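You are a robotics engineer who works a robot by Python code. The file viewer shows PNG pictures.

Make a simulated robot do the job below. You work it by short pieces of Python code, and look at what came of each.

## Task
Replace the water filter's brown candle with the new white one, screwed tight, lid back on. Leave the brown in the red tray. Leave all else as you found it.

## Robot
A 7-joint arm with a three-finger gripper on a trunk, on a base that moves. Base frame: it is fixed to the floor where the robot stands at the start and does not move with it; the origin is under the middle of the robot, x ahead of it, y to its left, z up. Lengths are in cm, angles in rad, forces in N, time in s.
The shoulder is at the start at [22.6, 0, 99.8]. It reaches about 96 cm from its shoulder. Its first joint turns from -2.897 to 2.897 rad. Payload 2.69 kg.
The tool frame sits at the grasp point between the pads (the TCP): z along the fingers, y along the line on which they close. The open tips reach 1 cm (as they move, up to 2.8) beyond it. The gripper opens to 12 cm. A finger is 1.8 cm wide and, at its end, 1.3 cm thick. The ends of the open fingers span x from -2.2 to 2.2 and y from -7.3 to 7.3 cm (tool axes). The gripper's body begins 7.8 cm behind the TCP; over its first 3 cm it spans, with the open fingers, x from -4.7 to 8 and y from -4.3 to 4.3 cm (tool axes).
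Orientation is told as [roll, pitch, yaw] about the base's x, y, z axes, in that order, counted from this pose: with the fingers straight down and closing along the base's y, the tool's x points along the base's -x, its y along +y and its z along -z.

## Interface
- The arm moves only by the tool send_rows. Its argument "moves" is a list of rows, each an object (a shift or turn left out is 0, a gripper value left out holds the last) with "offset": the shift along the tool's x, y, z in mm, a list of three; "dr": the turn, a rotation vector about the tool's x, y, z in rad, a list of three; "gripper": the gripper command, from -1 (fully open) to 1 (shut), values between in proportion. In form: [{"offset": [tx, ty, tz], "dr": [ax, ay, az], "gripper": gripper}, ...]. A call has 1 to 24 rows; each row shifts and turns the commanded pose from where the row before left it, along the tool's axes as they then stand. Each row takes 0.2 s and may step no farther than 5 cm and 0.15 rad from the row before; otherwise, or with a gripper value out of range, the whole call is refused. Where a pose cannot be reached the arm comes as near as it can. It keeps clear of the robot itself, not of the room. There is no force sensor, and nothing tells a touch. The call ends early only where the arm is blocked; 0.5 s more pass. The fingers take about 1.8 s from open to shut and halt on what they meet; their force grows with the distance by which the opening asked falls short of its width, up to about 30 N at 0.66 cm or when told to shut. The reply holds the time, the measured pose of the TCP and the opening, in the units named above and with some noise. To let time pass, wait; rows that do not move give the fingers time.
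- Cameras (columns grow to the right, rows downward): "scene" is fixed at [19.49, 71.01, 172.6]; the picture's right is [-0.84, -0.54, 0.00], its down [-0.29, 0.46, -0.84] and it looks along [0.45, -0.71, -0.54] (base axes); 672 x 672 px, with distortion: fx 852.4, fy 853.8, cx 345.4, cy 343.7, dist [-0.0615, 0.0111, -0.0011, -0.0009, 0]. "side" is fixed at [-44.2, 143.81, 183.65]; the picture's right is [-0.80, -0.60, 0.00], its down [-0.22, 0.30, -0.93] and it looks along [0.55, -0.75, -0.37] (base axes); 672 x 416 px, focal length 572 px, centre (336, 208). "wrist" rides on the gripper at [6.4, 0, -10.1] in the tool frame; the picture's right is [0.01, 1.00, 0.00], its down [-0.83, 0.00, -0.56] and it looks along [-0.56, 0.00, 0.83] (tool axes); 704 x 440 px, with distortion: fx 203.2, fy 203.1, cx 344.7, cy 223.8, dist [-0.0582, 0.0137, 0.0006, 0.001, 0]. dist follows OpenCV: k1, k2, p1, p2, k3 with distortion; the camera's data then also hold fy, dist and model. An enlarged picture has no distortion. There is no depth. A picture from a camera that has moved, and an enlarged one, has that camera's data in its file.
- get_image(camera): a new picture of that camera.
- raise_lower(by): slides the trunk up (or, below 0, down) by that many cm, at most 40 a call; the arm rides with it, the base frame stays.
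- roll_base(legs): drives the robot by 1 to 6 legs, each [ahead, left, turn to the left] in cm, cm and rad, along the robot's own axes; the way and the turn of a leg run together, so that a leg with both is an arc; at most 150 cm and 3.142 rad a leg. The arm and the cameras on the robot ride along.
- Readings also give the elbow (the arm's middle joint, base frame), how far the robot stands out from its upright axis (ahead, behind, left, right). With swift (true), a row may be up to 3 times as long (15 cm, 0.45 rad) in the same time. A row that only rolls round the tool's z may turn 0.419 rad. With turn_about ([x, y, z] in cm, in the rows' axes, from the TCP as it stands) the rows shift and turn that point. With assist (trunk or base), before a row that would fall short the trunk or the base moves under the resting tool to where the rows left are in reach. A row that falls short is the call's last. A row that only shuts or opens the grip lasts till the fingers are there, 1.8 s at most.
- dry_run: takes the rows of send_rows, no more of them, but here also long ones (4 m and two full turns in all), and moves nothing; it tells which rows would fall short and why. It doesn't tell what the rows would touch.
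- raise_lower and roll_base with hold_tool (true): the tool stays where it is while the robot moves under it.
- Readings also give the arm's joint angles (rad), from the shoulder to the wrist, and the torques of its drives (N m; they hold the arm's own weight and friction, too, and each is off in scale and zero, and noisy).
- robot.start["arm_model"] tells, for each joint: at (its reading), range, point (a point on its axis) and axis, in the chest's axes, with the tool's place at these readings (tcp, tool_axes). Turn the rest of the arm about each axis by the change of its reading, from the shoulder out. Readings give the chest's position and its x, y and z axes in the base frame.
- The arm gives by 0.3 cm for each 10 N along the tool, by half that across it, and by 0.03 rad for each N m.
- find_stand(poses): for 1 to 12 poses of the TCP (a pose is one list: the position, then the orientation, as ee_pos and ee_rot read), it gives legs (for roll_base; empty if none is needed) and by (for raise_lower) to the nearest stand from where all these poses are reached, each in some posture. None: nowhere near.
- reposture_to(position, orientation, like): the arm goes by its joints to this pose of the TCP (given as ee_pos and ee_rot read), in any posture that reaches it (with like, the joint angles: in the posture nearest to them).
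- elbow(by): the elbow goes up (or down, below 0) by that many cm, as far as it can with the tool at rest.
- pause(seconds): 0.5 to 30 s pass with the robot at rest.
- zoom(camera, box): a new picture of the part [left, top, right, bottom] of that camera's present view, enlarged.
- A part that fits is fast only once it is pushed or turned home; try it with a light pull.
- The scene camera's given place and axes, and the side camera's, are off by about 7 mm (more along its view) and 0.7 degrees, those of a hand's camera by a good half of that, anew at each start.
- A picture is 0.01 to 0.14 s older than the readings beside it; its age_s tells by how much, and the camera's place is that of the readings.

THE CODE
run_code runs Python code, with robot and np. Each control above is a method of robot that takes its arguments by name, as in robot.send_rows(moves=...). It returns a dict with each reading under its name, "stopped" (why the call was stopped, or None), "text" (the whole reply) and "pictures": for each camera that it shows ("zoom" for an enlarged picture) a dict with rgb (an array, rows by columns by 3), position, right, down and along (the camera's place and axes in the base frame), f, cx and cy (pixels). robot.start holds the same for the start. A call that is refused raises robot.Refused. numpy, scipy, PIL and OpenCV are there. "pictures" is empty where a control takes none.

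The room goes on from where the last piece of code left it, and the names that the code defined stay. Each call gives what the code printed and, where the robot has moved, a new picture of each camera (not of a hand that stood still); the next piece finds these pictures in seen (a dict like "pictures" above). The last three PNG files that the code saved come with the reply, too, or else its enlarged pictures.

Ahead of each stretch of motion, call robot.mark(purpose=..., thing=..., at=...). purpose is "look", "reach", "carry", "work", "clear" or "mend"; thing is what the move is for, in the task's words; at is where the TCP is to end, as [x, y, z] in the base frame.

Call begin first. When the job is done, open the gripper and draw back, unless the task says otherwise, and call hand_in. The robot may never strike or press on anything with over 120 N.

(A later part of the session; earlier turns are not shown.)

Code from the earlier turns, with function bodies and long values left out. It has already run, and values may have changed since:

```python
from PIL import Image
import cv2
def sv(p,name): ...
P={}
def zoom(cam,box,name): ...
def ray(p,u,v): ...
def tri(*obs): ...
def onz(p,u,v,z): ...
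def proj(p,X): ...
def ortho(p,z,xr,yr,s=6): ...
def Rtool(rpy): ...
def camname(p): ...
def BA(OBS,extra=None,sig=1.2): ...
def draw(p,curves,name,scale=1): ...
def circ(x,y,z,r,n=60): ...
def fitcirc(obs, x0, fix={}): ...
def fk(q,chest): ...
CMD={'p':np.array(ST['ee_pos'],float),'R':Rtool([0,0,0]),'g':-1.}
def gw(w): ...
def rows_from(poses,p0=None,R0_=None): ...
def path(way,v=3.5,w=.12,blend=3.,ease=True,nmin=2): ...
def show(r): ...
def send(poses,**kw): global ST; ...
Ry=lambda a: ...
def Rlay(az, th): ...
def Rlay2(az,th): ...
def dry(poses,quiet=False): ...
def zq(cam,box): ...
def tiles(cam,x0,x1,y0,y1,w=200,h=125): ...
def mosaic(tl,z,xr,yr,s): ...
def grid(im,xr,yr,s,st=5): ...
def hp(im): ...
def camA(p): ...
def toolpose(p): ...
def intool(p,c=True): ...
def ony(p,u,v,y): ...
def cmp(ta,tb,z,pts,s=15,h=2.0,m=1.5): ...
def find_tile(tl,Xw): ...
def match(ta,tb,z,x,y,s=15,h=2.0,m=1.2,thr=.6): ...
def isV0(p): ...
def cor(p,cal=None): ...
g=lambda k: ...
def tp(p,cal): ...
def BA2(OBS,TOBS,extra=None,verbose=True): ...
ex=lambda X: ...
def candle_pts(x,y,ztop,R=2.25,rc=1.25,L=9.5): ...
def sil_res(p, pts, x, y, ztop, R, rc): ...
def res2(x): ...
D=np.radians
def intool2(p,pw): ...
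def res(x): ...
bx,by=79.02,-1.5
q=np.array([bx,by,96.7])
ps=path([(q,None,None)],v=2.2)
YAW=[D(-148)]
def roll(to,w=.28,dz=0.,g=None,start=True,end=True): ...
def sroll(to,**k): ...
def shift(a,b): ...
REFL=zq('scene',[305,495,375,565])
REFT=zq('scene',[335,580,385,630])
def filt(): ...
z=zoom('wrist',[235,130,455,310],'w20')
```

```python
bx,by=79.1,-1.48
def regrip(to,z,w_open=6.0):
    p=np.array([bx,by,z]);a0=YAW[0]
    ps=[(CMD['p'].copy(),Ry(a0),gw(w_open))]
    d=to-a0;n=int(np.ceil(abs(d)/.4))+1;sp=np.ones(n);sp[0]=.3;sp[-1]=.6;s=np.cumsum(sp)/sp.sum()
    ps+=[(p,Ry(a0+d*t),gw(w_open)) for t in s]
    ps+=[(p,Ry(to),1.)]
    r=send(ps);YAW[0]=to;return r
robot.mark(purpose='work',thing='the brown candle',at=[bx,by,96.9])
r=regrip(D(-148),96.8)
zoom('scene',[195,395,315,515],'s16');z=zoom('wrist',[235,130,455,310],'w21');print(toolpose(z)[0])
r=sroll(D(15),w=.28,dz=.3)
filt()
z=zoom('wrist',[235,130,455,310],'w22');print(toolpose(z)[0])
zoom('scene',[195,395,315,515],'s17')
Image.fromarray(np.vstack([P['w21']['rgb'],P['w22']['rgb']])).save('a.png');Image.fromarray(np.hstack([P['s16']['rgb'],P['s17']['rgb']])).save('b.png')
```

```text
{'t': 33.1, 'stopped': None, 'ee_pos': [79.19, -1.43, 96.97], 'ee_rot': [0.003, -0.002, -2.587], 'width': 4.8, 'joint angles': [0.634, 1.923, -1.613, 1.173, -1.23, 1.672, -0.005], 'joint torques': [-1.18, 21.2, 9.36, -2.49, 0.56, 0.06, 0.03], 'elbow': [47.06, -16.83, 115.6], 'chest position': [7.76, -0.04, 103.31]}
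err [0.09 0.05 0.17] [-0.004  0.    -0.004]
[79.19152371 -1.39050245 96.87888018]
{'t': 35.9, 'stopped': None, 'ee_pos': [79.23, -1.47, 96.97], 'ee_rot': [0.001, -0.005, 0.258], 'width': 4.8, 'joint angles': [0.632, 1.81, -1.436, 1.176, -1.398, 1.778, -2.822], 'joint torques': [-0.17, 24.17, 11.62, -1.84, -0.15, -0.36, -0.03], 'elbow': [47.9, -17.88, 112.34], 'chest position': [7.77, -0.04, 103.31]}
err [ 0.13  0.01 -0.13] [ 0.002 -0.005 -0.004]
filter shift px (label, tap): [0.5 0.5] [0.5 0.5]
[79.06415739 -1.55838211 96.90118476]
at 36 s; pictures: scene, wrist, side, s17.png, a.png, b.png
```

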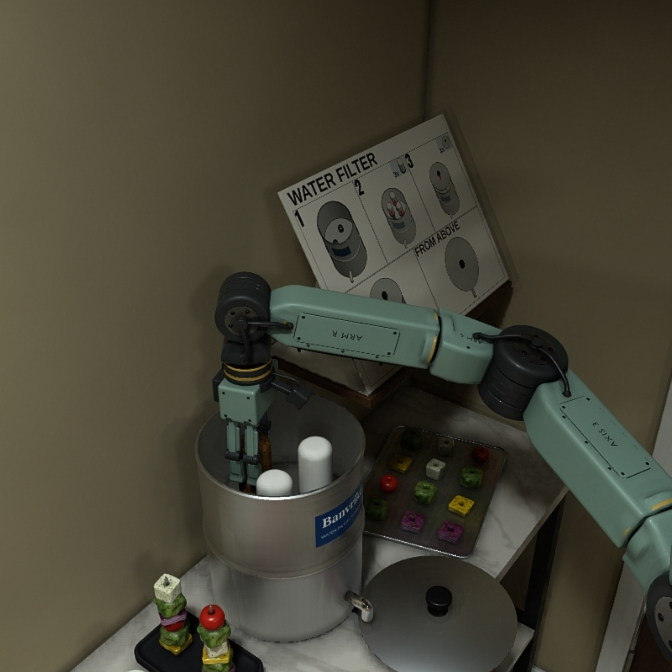

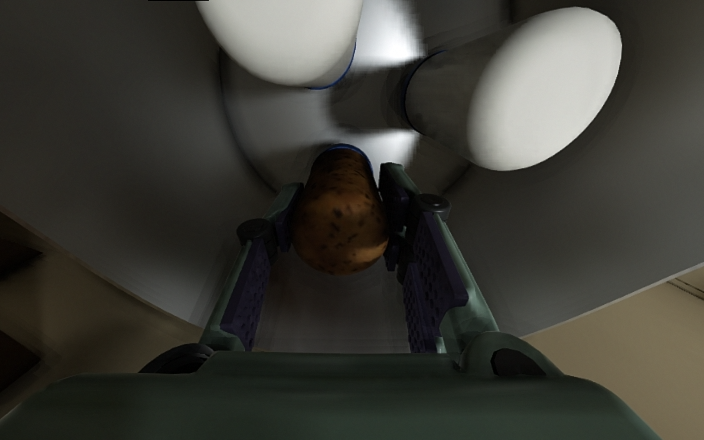

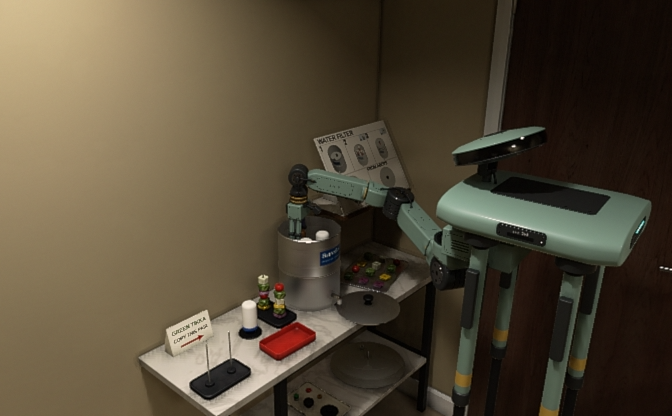

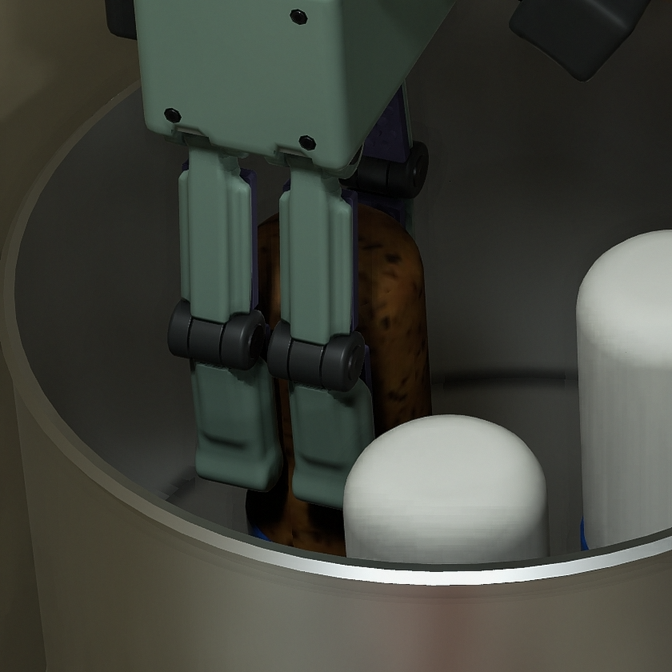

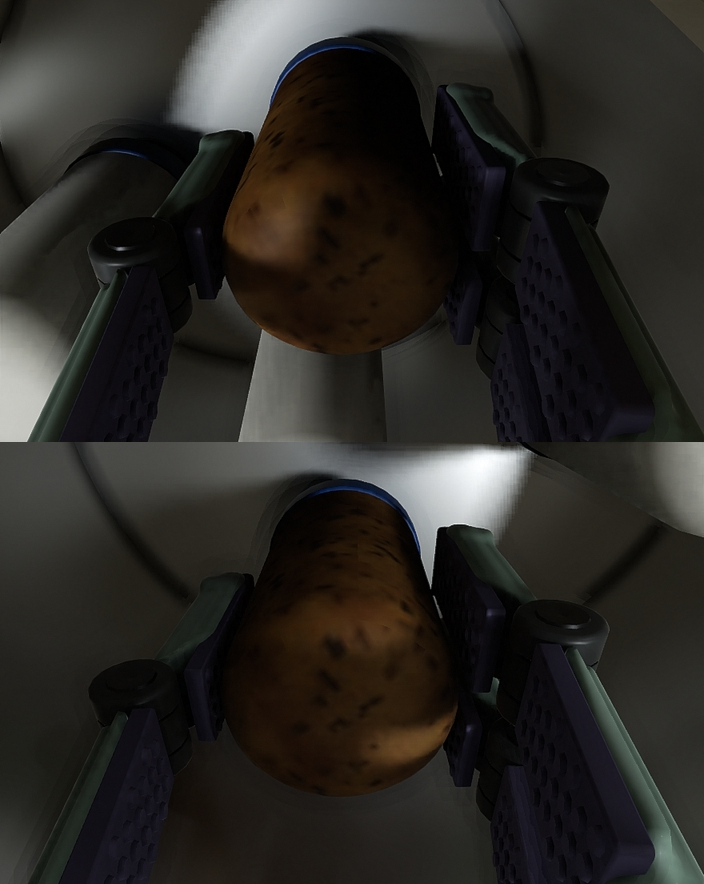

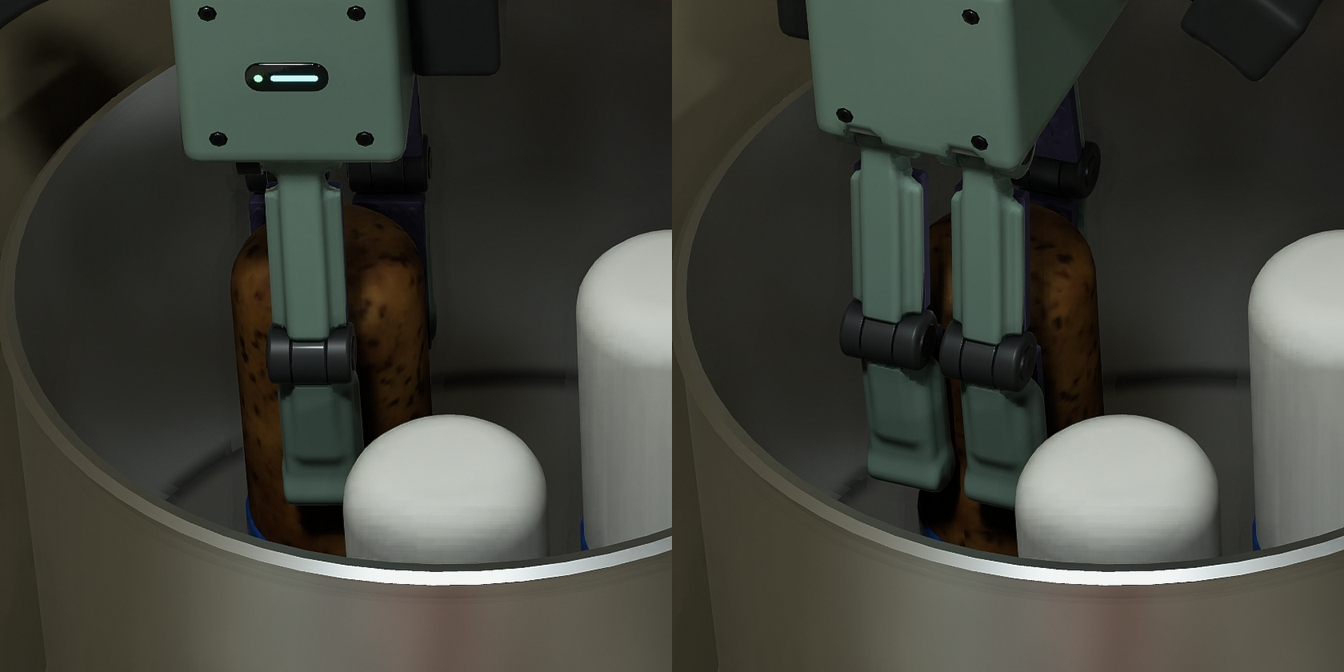

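```python
robot.mark(purpose='work',thing='the brown candle',at=[bx,by,97.35])
A=zq('scene',[215,385,275,445])
r=send([(CMD['p']+[0,0,.25],CMD['R'],None),(CMD['p']+[0,0,.25],CMD['R'],None)])
B=zq('scene',[215,385,275,445]);print('hand shift px',np.round(shift(A,B)[0],1),'px per cm of rise ~',A['f']/116*.8)
filt();z=zoom('wrist',[235,130,455,310],'w23');print(toolpose(z)[0])
```

```text
{'t': 36.3, 'stopped': None, 'ee_pos': [79.23, -1.47, 96.97], 'ee_rot': [0.001, -0.005, 0.258], 'width': 4.8, 'joint angles': [0.632, 1.81, -1.436, 1.178, -1.396, 1.78, -2.82], 'joint torques': [-1.31, 26.66, 12.75, -2.19, 0.4, -0.35, 0.03], 'elbow': [47.9, -17.88, 112.34], 'chest position': [7.81, -0.05, 103.29]}
err [ 0.13  0.01 -0.38] [ 0.002 -0.005 -0.004]
hand shift px [3.9 0.4] px per cm of rise ~ 65.51862068965518
filter shift px (label, tap): [0.5 0.5] [0.6 0.5]
[79.06380144 -1.55182718 96.91040823]
at 36 s; pictures: scene, wrist, side, w23.png
```

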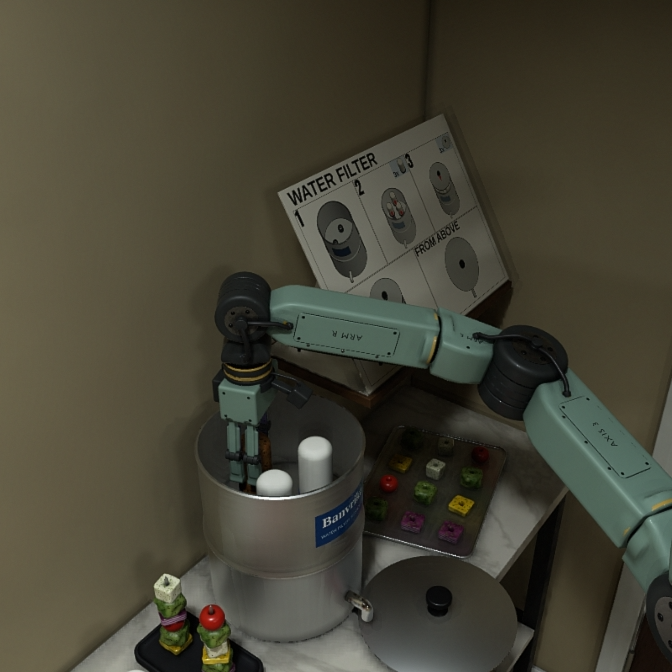

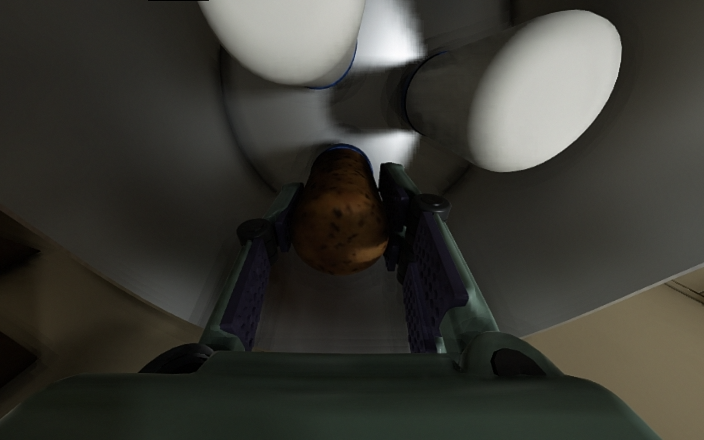

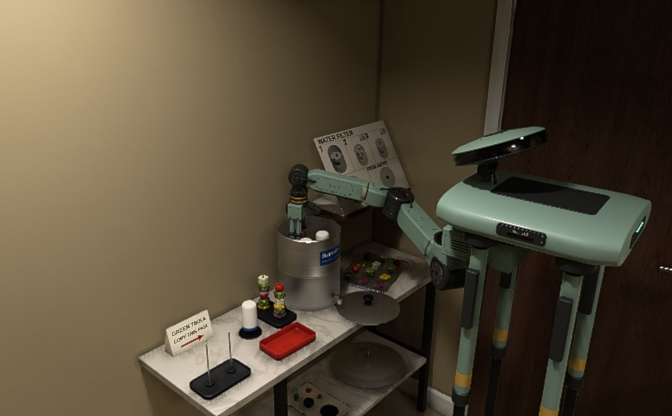

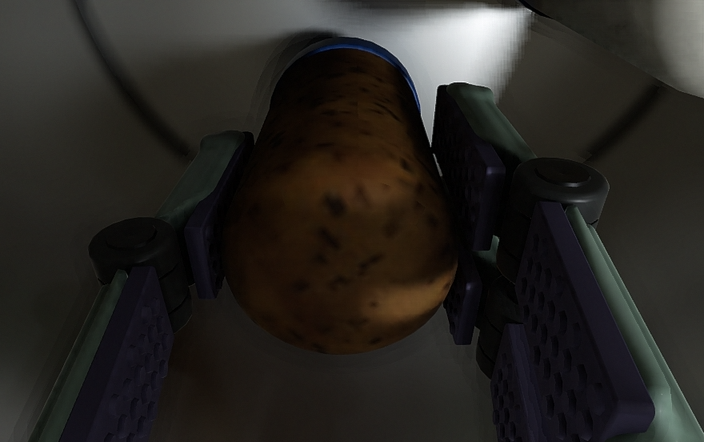

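```python
def regrip(to,z,w_open=6.0,z0=None):
    p=np.array([bx,by,z]);a0=YAW[0]
    ps=[(p,Ry(a0),CMD['g']),(p,Ry(a0),gw(w_open))]
    d=to-a0;n=int(np.ceil(abs(d)/.4))+1;sp=np.ones(n);sp[0]=.35;sp[-1]=.65;s=np.cumsum(sp)/sp.sum()
    ps+=[(p,Ry(a0+d*t),gw(w_open)) for t in s]
    ps+=[(p,Ry(to),1.)]
    r=send(ps);YAW[0]=to;return r
robot.mark(purpose='work',thing='the brown candle',at=[bx,by,97.3])
r=regrip(D(-148),96.9)
zoom('scene',[195,395,315,515],'s18');z=zoom('wrist',[235,130,455,310],'w24');print(toolpose(z)[0])
r=sroll(D(10),w=.28,dz=.45)
filt()
z=zoom('wrist',[235,130,455,310],'w25');print(toolpose(z)[0])
zoom('scene',[195,395,315,515],'s19')
Image.fromarray(np.vstack([P['w24']['rgb'],P['w25']['rgb']])).save('a.png');Image.fromarray(np.hstack([P['s18']['rgb'],P['s19']['rgb']])).save('b.png')
```

```text
{'t': 40.6, 'stopped': None, 'ee_pos': [79.18, -1.44, 96.97], 'ee_rot': [0.0, -0.004, -2.585], 'width': 4.8, 'joint angles': [0.632, 1.932, -1.618, 1.169, -1.218, 1.67, -0.012], 'joint torques': [0.03, 22.13, 9.09, -3.07, -0.09, -0.21, 0.05], 'elbow': [46.94, -17.17, 115.75], 'chest position': [7.63, -0.1, 103.34]}
err [0.08 0.04 0.07] [-0.002  0.003 -0.002]
[79.13902331 -1.35565823 97.02193976]
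{'t': 43.2, 'stopped': None, 'ee_pos': [79.27, -1.57, 97.09], 'ee_rot': [-0.001, -0.003, 0.176], 'width': 4.8, 'joint angles': [0.63, 1.817, -1.442, 1.173, -1.391, 1.778, -2.74], 'joint torques': [-1.71, 25.9, 13.35, -1.83, 0.4, -0.43, -0.06], 'elbow': [47.75, -17.67, 112.39], 'chest position': [7.59, -0.17, 103.26]}
err [ 0.17 -0.09 -0.26] [-0.    -0.003  0.001]
filter shift px (label, tap): [0.5 0.5] [0.6 0.5]
[79.12933313 -1.58762778 97.05825846]
at 43 s; pictures: scene, wrist, side, s19.png, a.png, b.png
```

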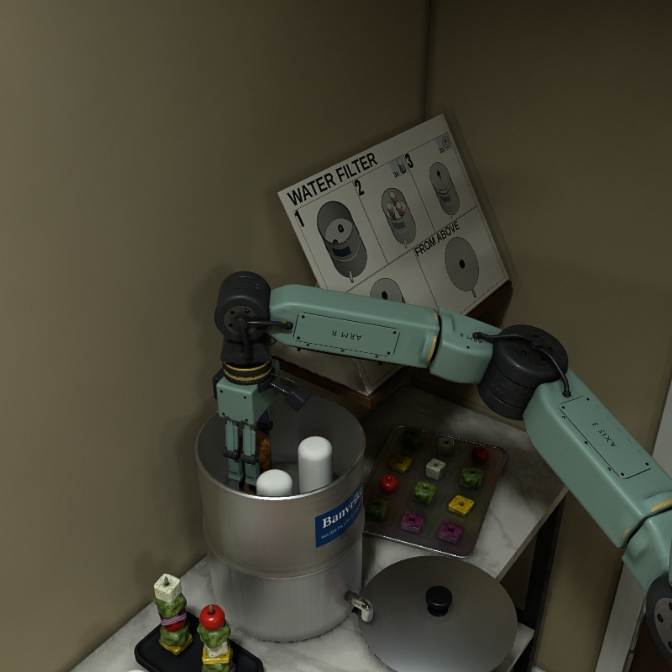

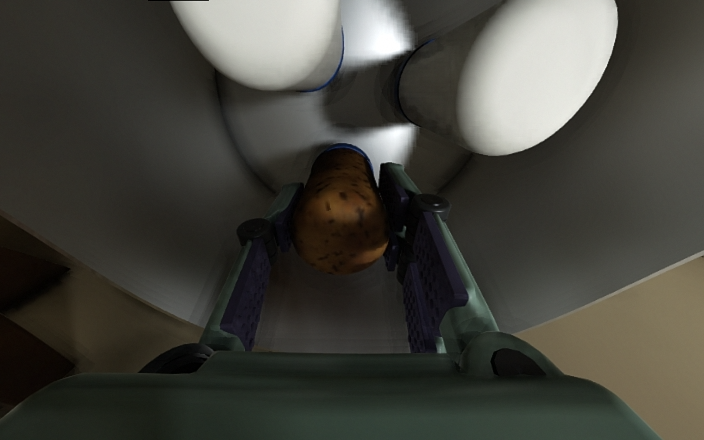

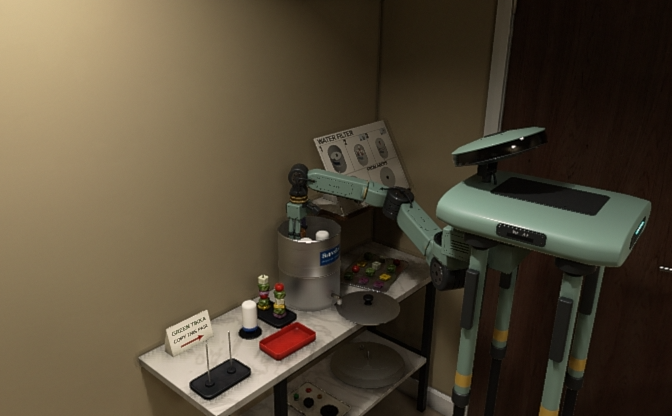

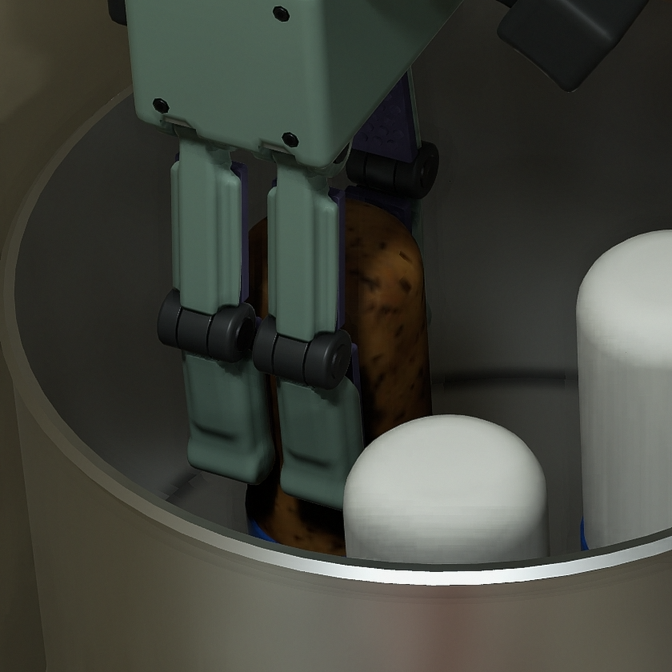

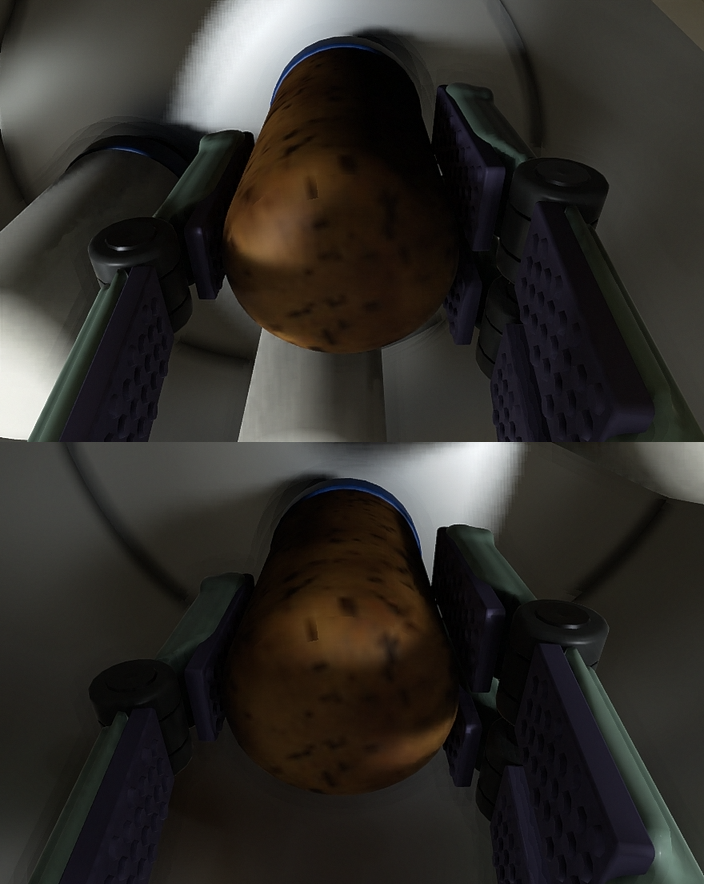

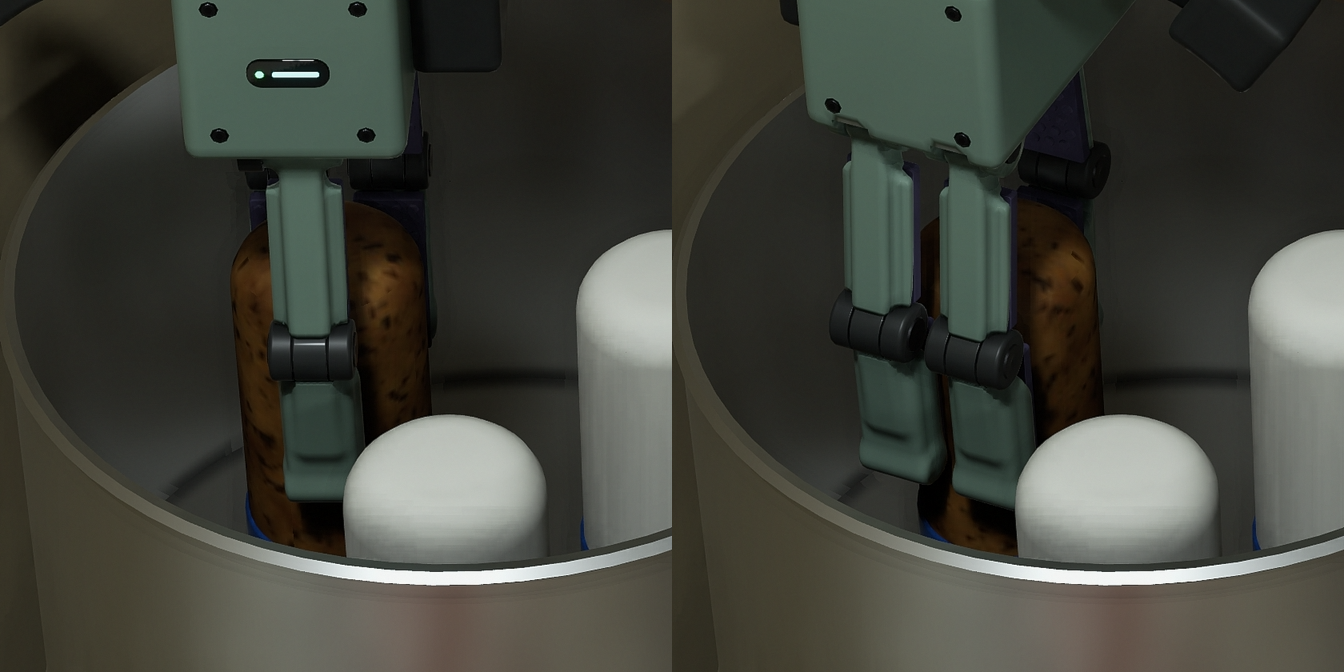

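```python
robot.mark(purpose='work',thing='the brown candle',at=[bx,by,97.5])
r=regrip(D(-148),97.0)
zoom('scene',[195,395,315,515],'s20');z=zoom('wrist',[235,130,455,310],'w26');print(toolpose(z)[0])
r=sroll(D(12),w=.28,dz=.45)
filt()
z=zoom('wrist',[235,130,455,310],'w27');print(toolpose(z)[0])
zoom('scene',[195,395,315,515],'s21')
Image.fromarray(np.vstack([P['w26']['rgb'],P['w27']['rgb']])).save('a.png');Image.fromarray(np.hstack([P['s20']['rgb'],P['s21']['rgb']])).save('b.png')
```

```text
{'t': 47.1, 'stopped': None, 'ee_pos': [79.11, -1.44, 96.95], 'ee_rot': [-0.002, 0.001, -2.586], 'width': 4.8, 'joint angles': [0.635, 1.936, -1.62, 1.171, -1.215, 1.667, -0.01], 'joint torques': [-0.08, 21.61, 8.84, -3.22, -0.02, -0.09, -0.03], 'elbow': [46.76, -17.19, 115.72], 'chest position': [7.66, 0.02, 103.21]}
err [ 0.01  0.04 -0.05] [ 0.002  0.    -0.003]
[79.16426267 -1.36529787 96.98248534]
{'t': 49.7, 'stopped': None, 'ee_pos': [79.2, -1.46, 97.12], 'ee_rot': [-0.001, -0.001, 0.208], 'width': 4.8, 'joint angles': [0.63, 1.82, -1.44, 1.173, -1.391, 1.782, -2.772], 'joint torques': [-1.22, 26.69, 13.41, -1.78, 0.5, 0.07, -0.01], 'elbow': [47.63, -17.71, 112.63], 'chest position': [7.69, -0.0, 103.15]}
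err [ 0.1   0.02 -0.33] [-0.001 -0.001 -0.001]
filter shift px (label, tap): [0.5 0.5] [0.5 0.5]
[79.17308006 -1.54151854 97.08002856]
at 50 s; pictures: scene, wrist, side, s21.png, a.png, b.png
```

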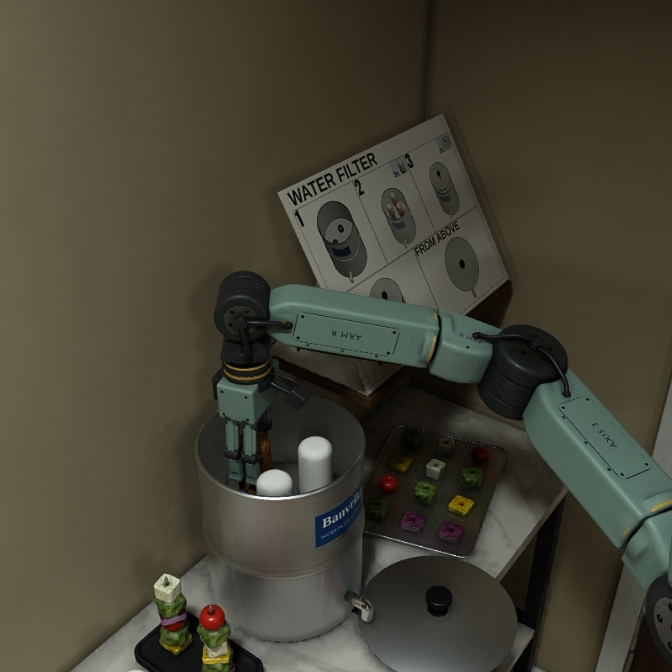

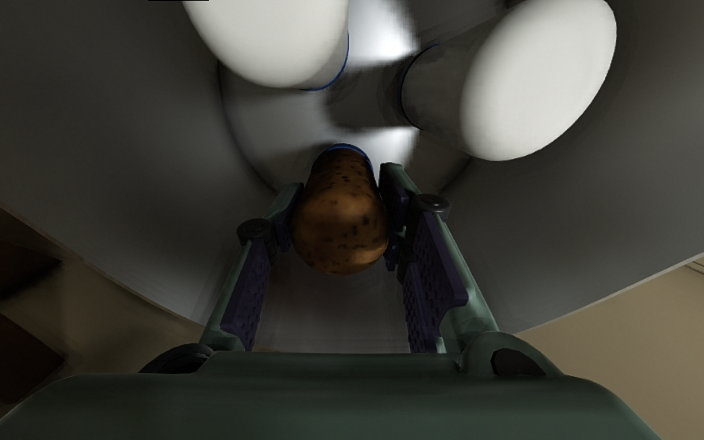

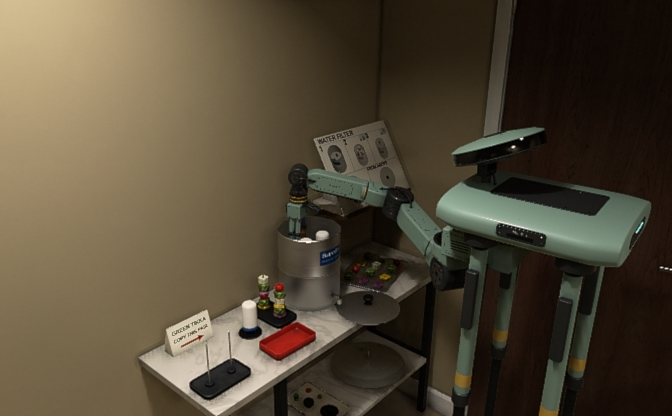

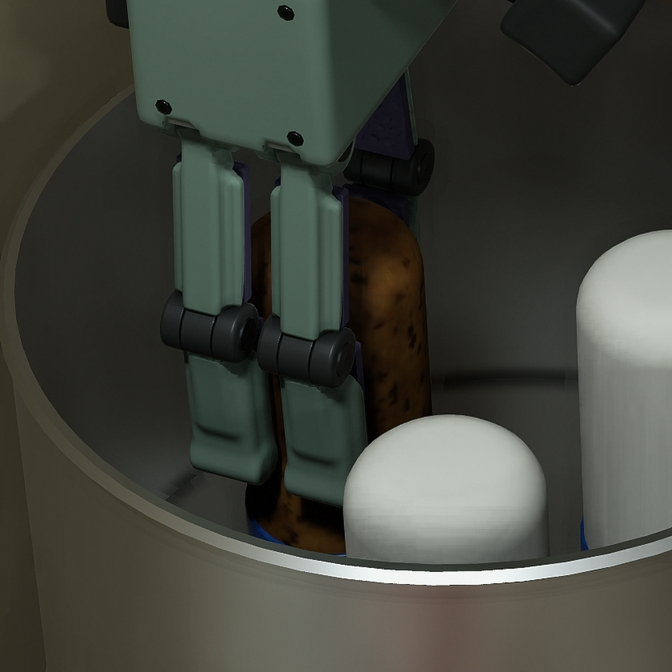

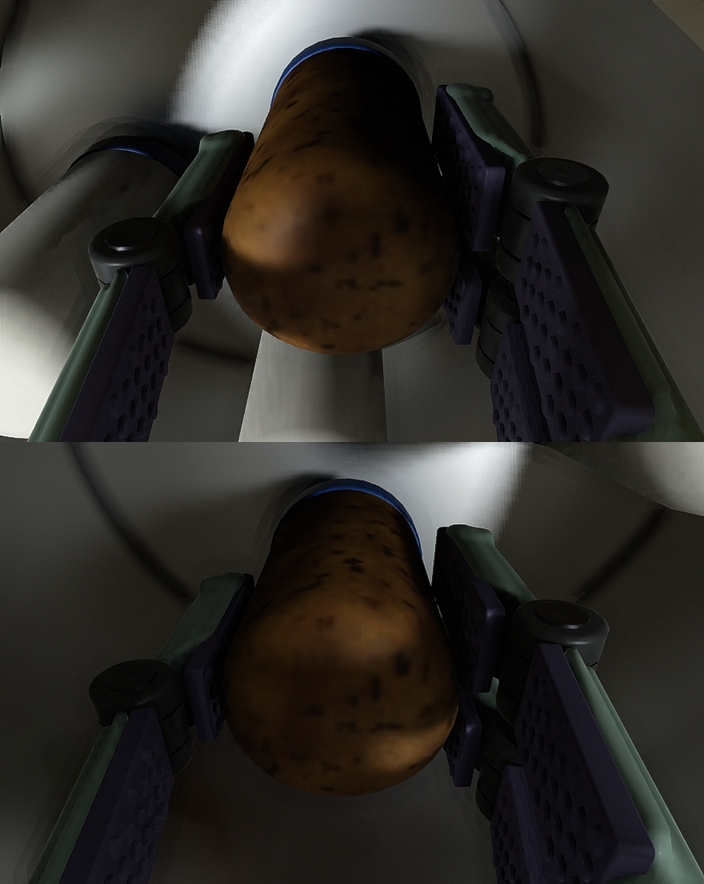

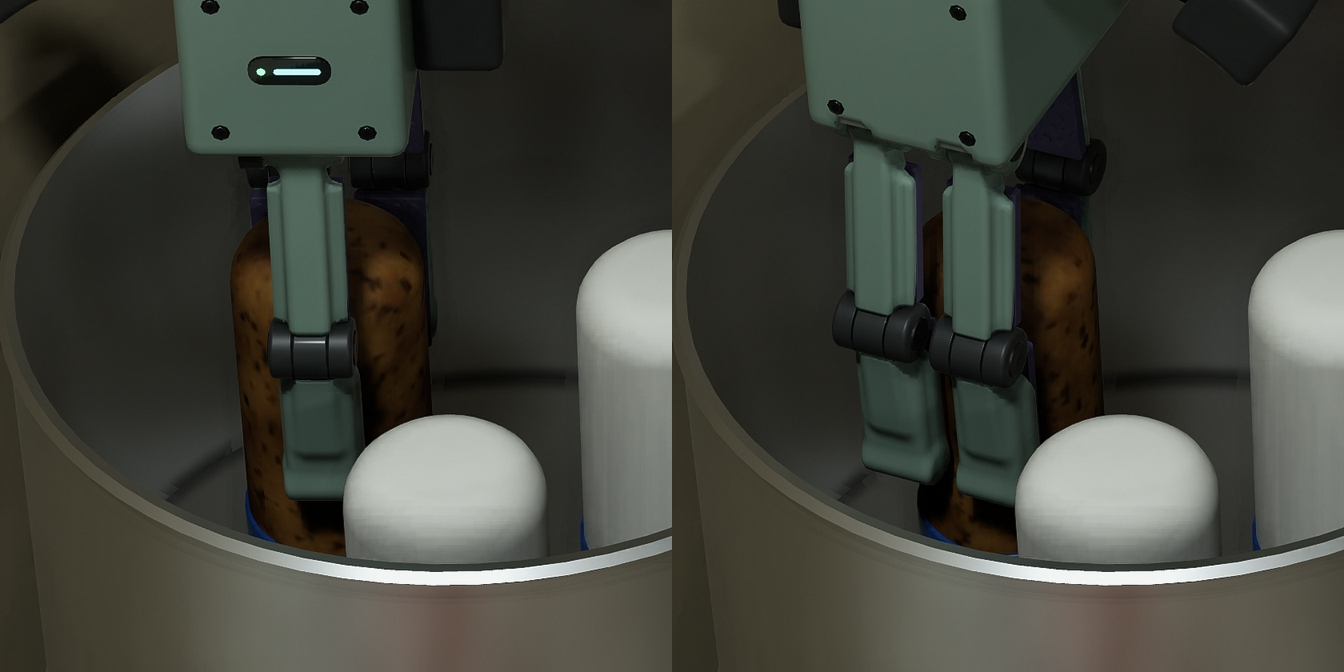

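```python
robot.mark(purpose='work',thing='the brown candle',at=[bx,by,97.55])
r=regrip(D(-148),97.1)
zoom('scene',[195,395,315,515],'s22');z=zoom('wrist',[235,130,455,310],'w28');print(toolpose(z)[0])
r=sroll(D(12),w=.28,dz=.45)
filt()
z=zoom('wrist',[235,130,455,310],'w29');print(toolpose(z)[0])
zoom('scene',[195,395,315,515],'s23')
Image.fromarray(np.vstack([P['w28']['rgb'],P['w29']['rgb']])).save('a.png');Image.fromarray(np.hstack([P['s22']['rgb'],P['s23']['rgb']])).save('b.png')
```

```text
{'t': 53.3, 'stopped': None, 'ee_pos': [79.26, -1.28, 97.1], 'ee_rot': [-0.004, 0.0, -2.583], 'width': 4.8, 'joint angles': [0.632, 1.923, -1.599, 1.164, -1.232, 1.682, -0.012], 'joint torques': [0.21, 21.46, 8.87, -3.44, -0.14, -0.11, 0.0], 'elbow': [46.91, -17.01, 115.4], 'chest position': [7.82, 0.02, 103.14]}
err [0.16 0.2  0.  ] [0.003 0.002 0.   ]
[79.28988247 -1.42781282 97.14290721]
{'t': 55.9, 'stopped': None, 'ee_pos': [79.09, -1.46, 97.28], 'ee_rot': [-0.005, 0.001, 0.204], 'width': 4.8, 'joint angles': [0.627, 1.815, -1.431, 1.168, -1.4, 1.791, -2.77], 'joint torques': [-1.67, 26.0, 13.11, -1.4, 0.37, -0.51, -0.02], 'elbow': [47.84, -17.62, 112.46], 'chest position': [7.7, 0.14, 103.15]}
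err [-0.01  0.02 -0.27] [-0.005 -0.    -0.005]
filter shift px (label, tap): [0.5 0.5] [0.5 0.5]
[79.14232807 -1.46928149 97.25240976]
at 56 s; pictures: scene, wrist, side, s23.png, a.png, b.png
```

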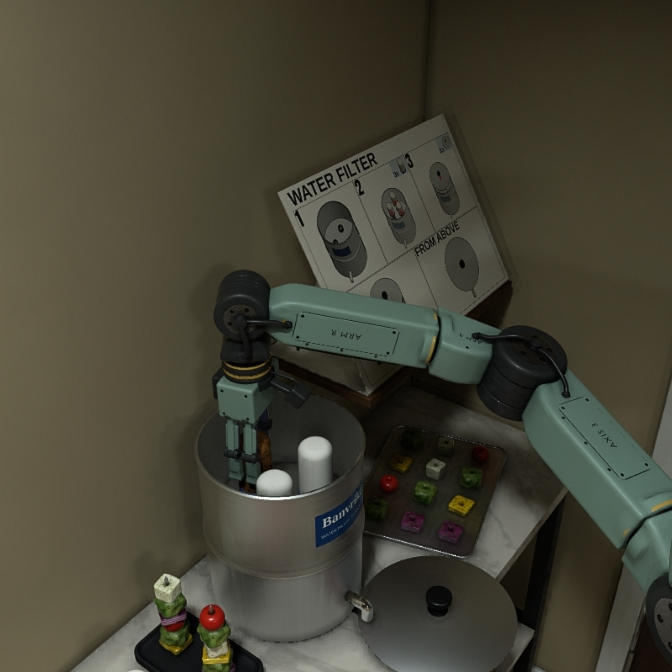

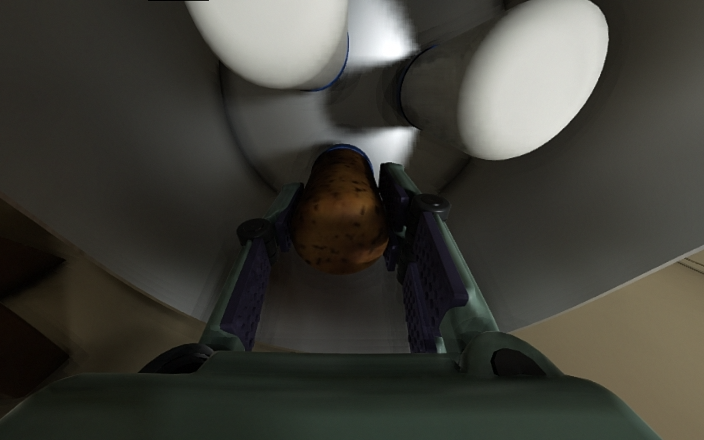

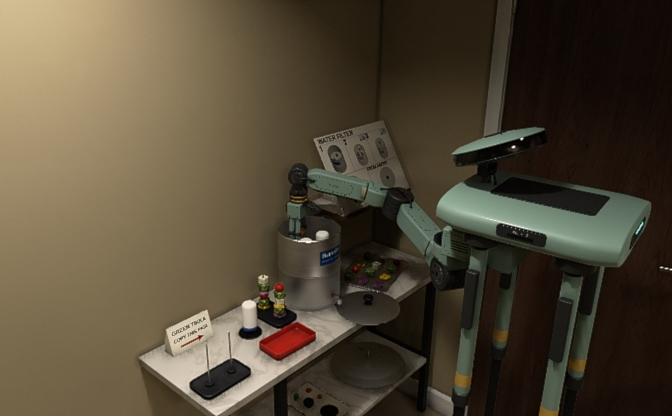

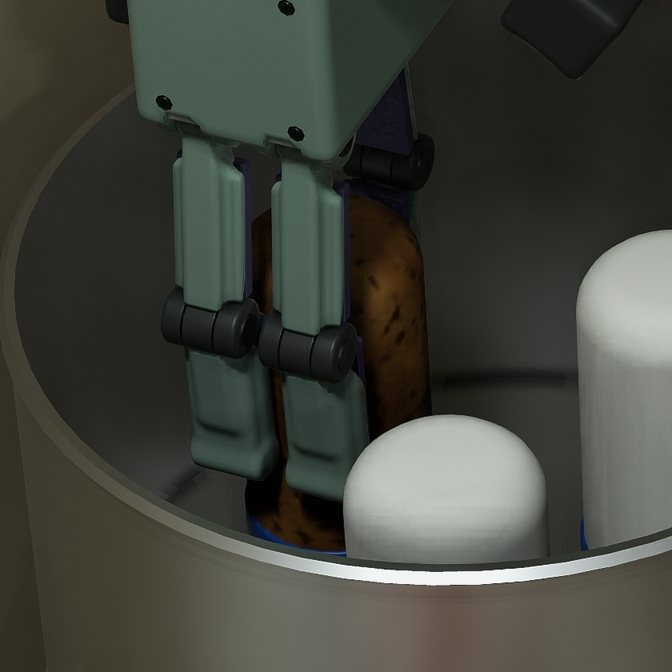

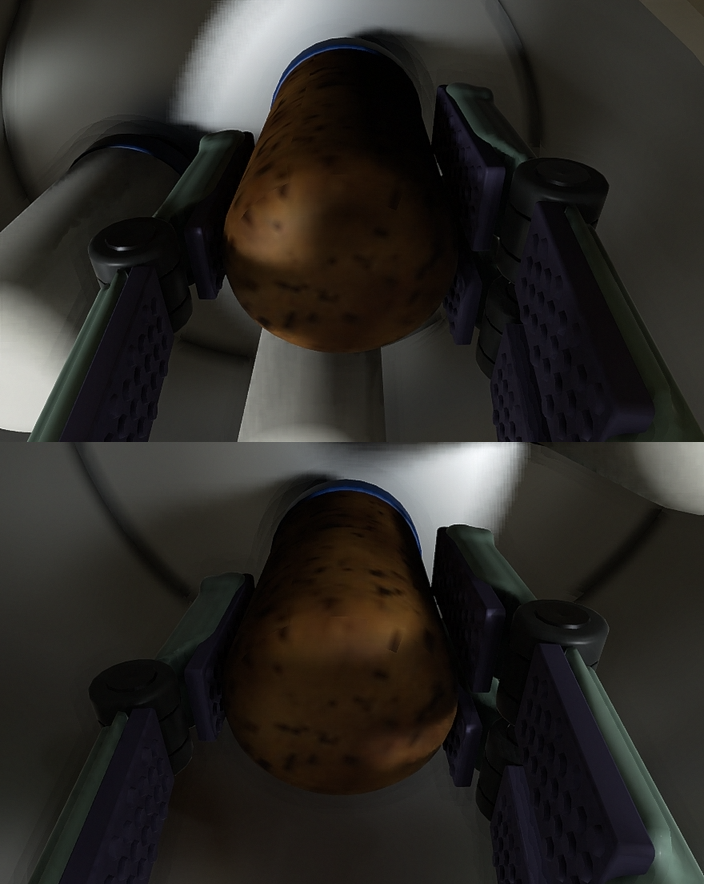

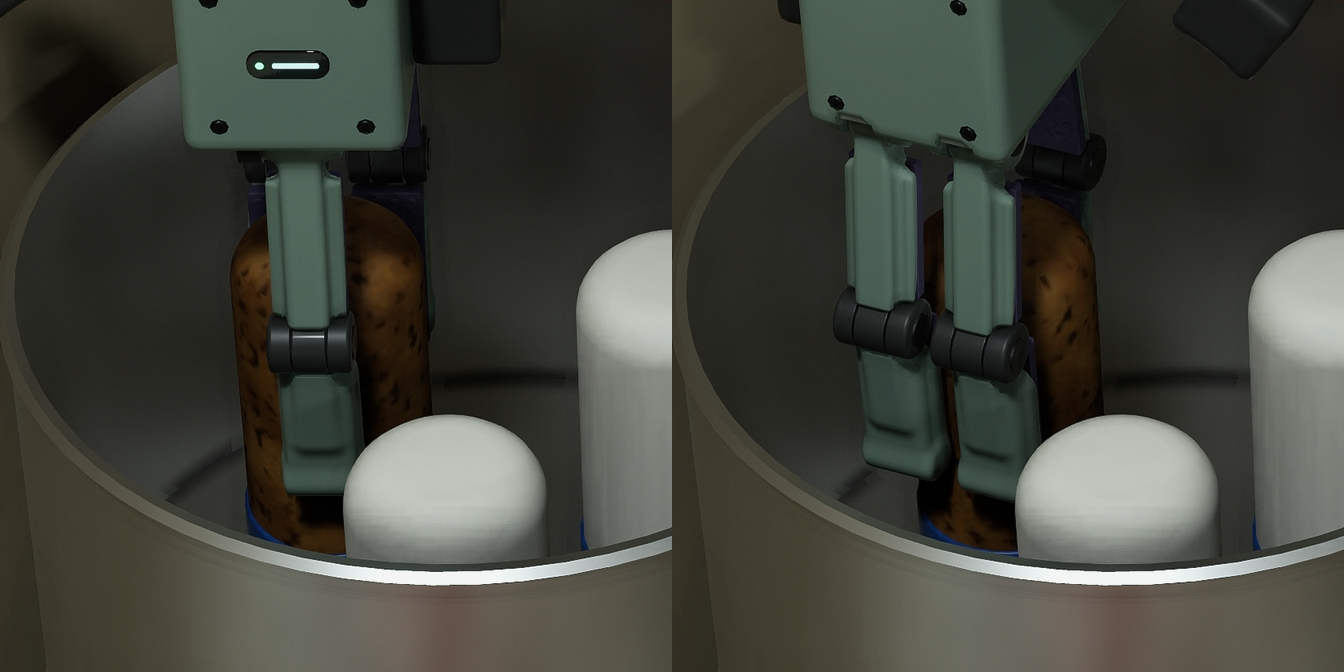

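```python
robot.mark(purpose='work',thing='the brown candle',at=[bx,by,97.65])
r=regrip(D(-148),97.2)
zoom('scene',[195,395,315,515],'s24');z=zoom('wrist',[235,130,455,310],'w30');print(toolpose(z)[0])
r=sroll(D(12),w=.28,dz=.45)
filt()
z=zoom('wrist',[235,130,455,310],'w31');print(toolpose(z)[0])
zoom('scene',[195,395,315,515],'s25')
Image.fromarray(np.vstack([P['w30']['rgb'],P['w31']['rgb']])).save('a.png');Image.fromarray(np.hstack([P['s24']['rgb'],P['s25']['rgb']])).save('b.png')
```

```text
{'t': 59.4, 'stopped': None, 'ee_pos': [79.08, -1.42, 97.27], 'ee_rot': [-0.004, 0.002, -2.587], 'width': 4.8, 'joint angles': [0.634, 1.92, -1.597, 1.168, -1.236, 1.681, -0.005], 'joint torques': [0.07, 21.57, 8.82, -3.27, -0.07, -0.08, 0.01], 'elbow': [46.73, -17.54, 115.55], 'chest position': [7.78, 0.05, 103.35]}
err [-0.02  0.06  0.07] [ 0.004  0.    -0.004]
[79.19643946 -1.40781727 97.18423057]
{'t': 62.0, 'stopped': None, 'ee_pos': [79.23, -1.43, 97.36], 'ee_rot': [-0.002, -0.002, 0.208], 'width': 4.8, 'joint angles': [0.628, 1.812, -1.431, 1.171, -1.401, 1.789, -2.772], 'joint torques': [-1.23, 25.8, 12.64, -1.69, 0.31, -0.43, 0.0], 'elbow': [48.08, -18.04, 112.74], 'chest position': [7.66, 0.08, 103.4]}
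err [ 0.13  0.05 -0.29] [-0.002 -0.002 -0.001]
filter shift px (label, tap): [0.5 0.5] [0.5 0.5]
[79.25763637 -1.65492745 97.28748677]
at 62 s; pictures: scene, wrist, side, s25.png, a.png, b.png
```

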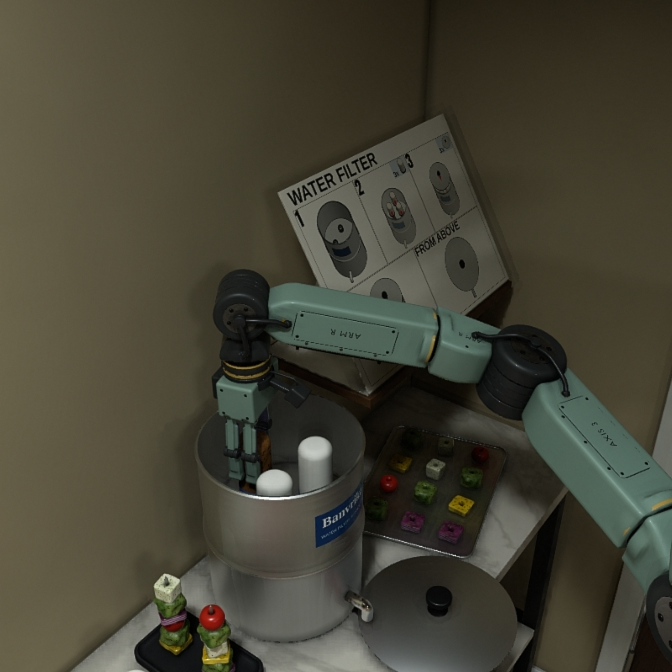

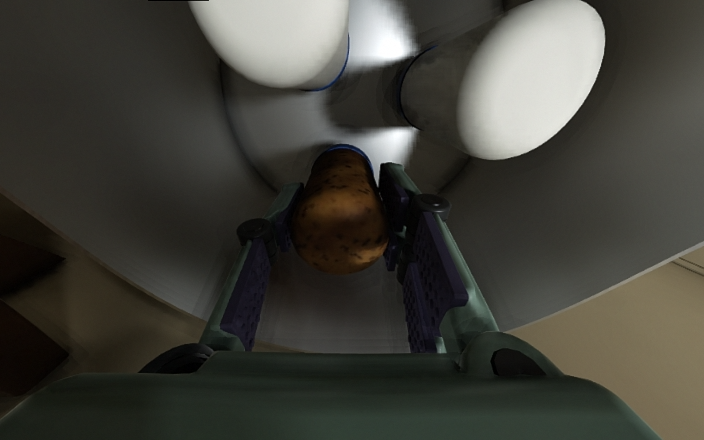

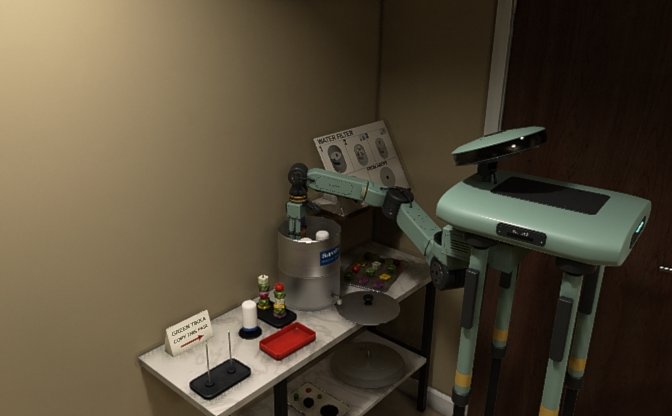

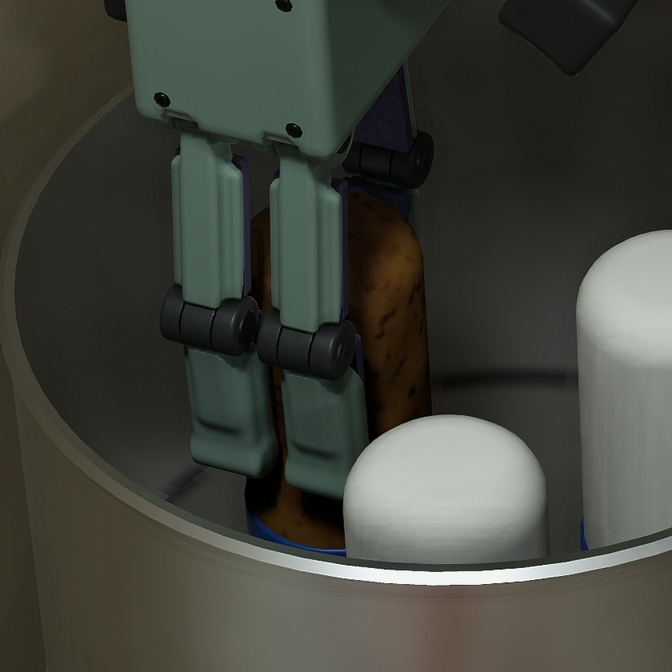

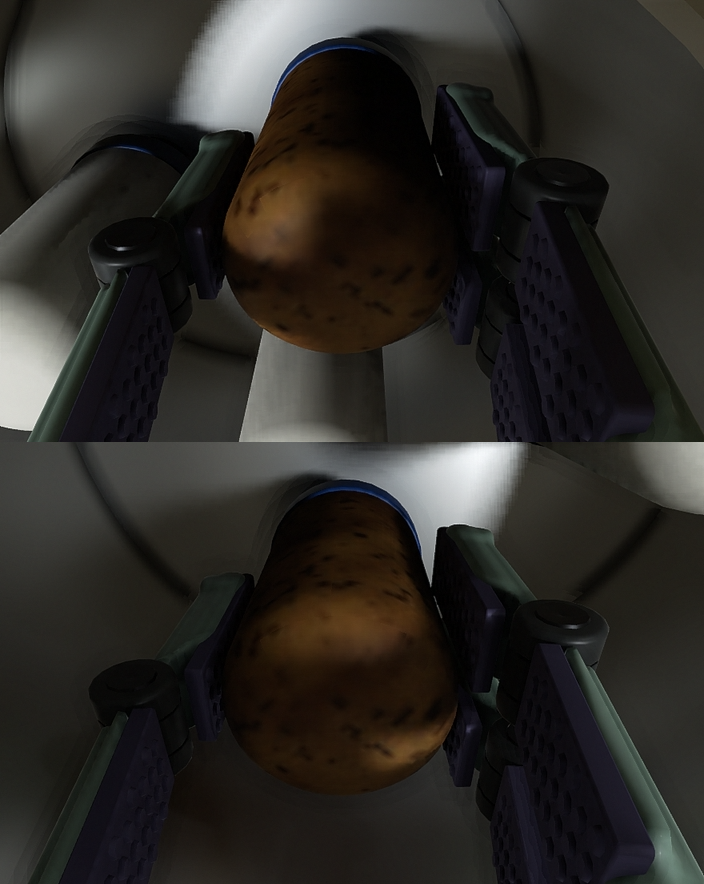

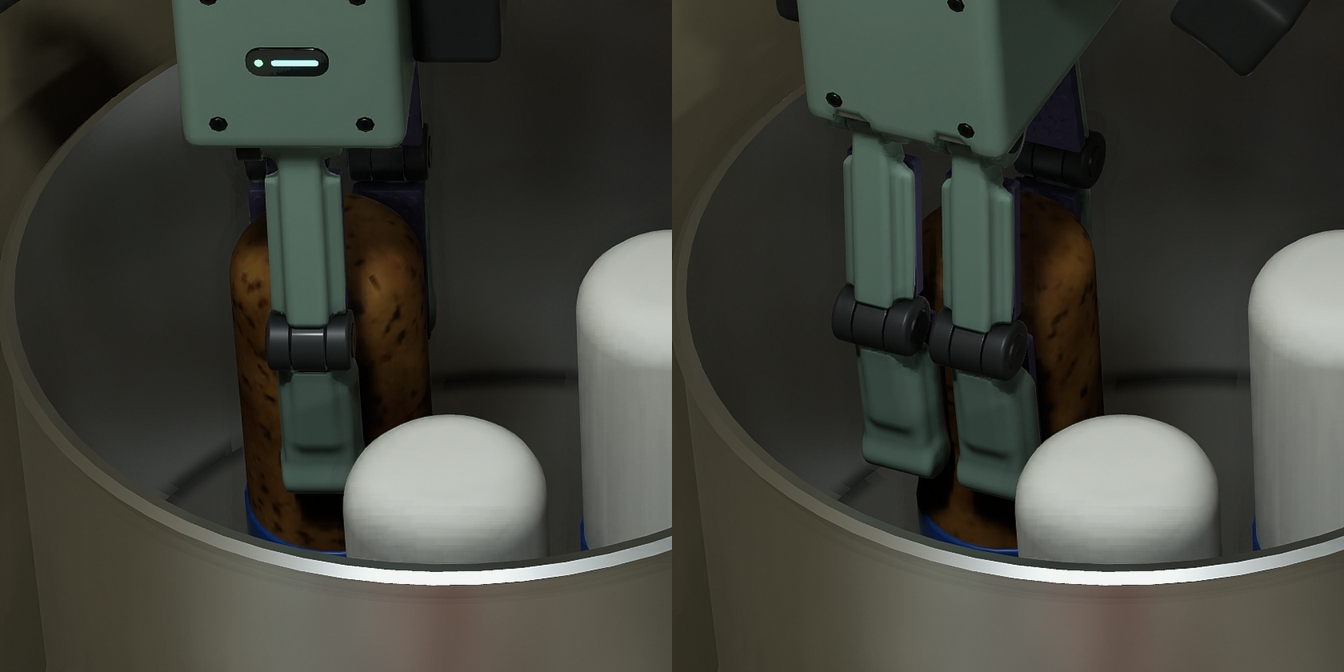

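```python
robot.mark(purpose='work',thing='the brown candle',at=[bx,by,97.75])
r=regrip(D(-148),97.3)
zoom('scene',[195,395,315,515],'s26');z=zoom('wrist',[235,130,455,310],'w32');print(toolpose(z)[0])
r=sroll(D(12),w=.28,dz=.45)
filt()
z=zoom('wrist',[235,130,455,310],'w33');print(toolpose(z)[0])
zoom('scene',[195,395,315,515],'s27')
Image.fromarray(np.vstack([P['w32']['rgb'],P['w33']['rgb']])).save('a.png');Image.fromarray(np.hstack([P['s26']['rgb'],P['s27']['rgb']])).save('b.png')
```

```text
{'t': 65.6, 'stopped': None, 'ee_pos': [79.19, -1.4, 97.36], 'ee_rot': [0.001, -0.003, -2.591], 'width': 4.81, 'joint angles': [0.632, 1.915, -1.587, 1.166, -1.248, 1.693, 0.0], 'joint torques': [0.25, 21.81, 8.93, -2.89, -0.07, -0.16, 0.01], 'elbow': [47.26, -17.39, 115.44], 'chest position': [7.67, 0.01, 103.51]}
err [0.09 0.08 0.06] [-0.002  0.002 -0.008]
[79.06907597 -1.39809927 97.32352776]
{'t': 68.3, 'stopped': None, 'ee_pos': [79.21, -1.58, 97.65], 'ee_rot': [0.005, -0.004, 0.212], 'width': 4.81, 'joint angles': [0.628, 1.81, -1.419, 1.168, -1.401, 1.796, -2.775], 'joint torques': [-0.08, 22.66, 9.5, -1.74, 0.01, -0.16, 0.06], 'elbow': [48.15, -17.54, 112.35], 'chest position': [7.69, 0.01, 103.51]}
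err [ 0.11 -0.1  -0.1 ] [ 0.006 -0.003  0.003]
filter shift px (label, tap): [0.5 0.5] [0.5 0.5]
[79.06322551 -1.44258296 97.59299885]
at 68 s; pictures: scene, wrist, side, s27.png, a.png, b.png
```

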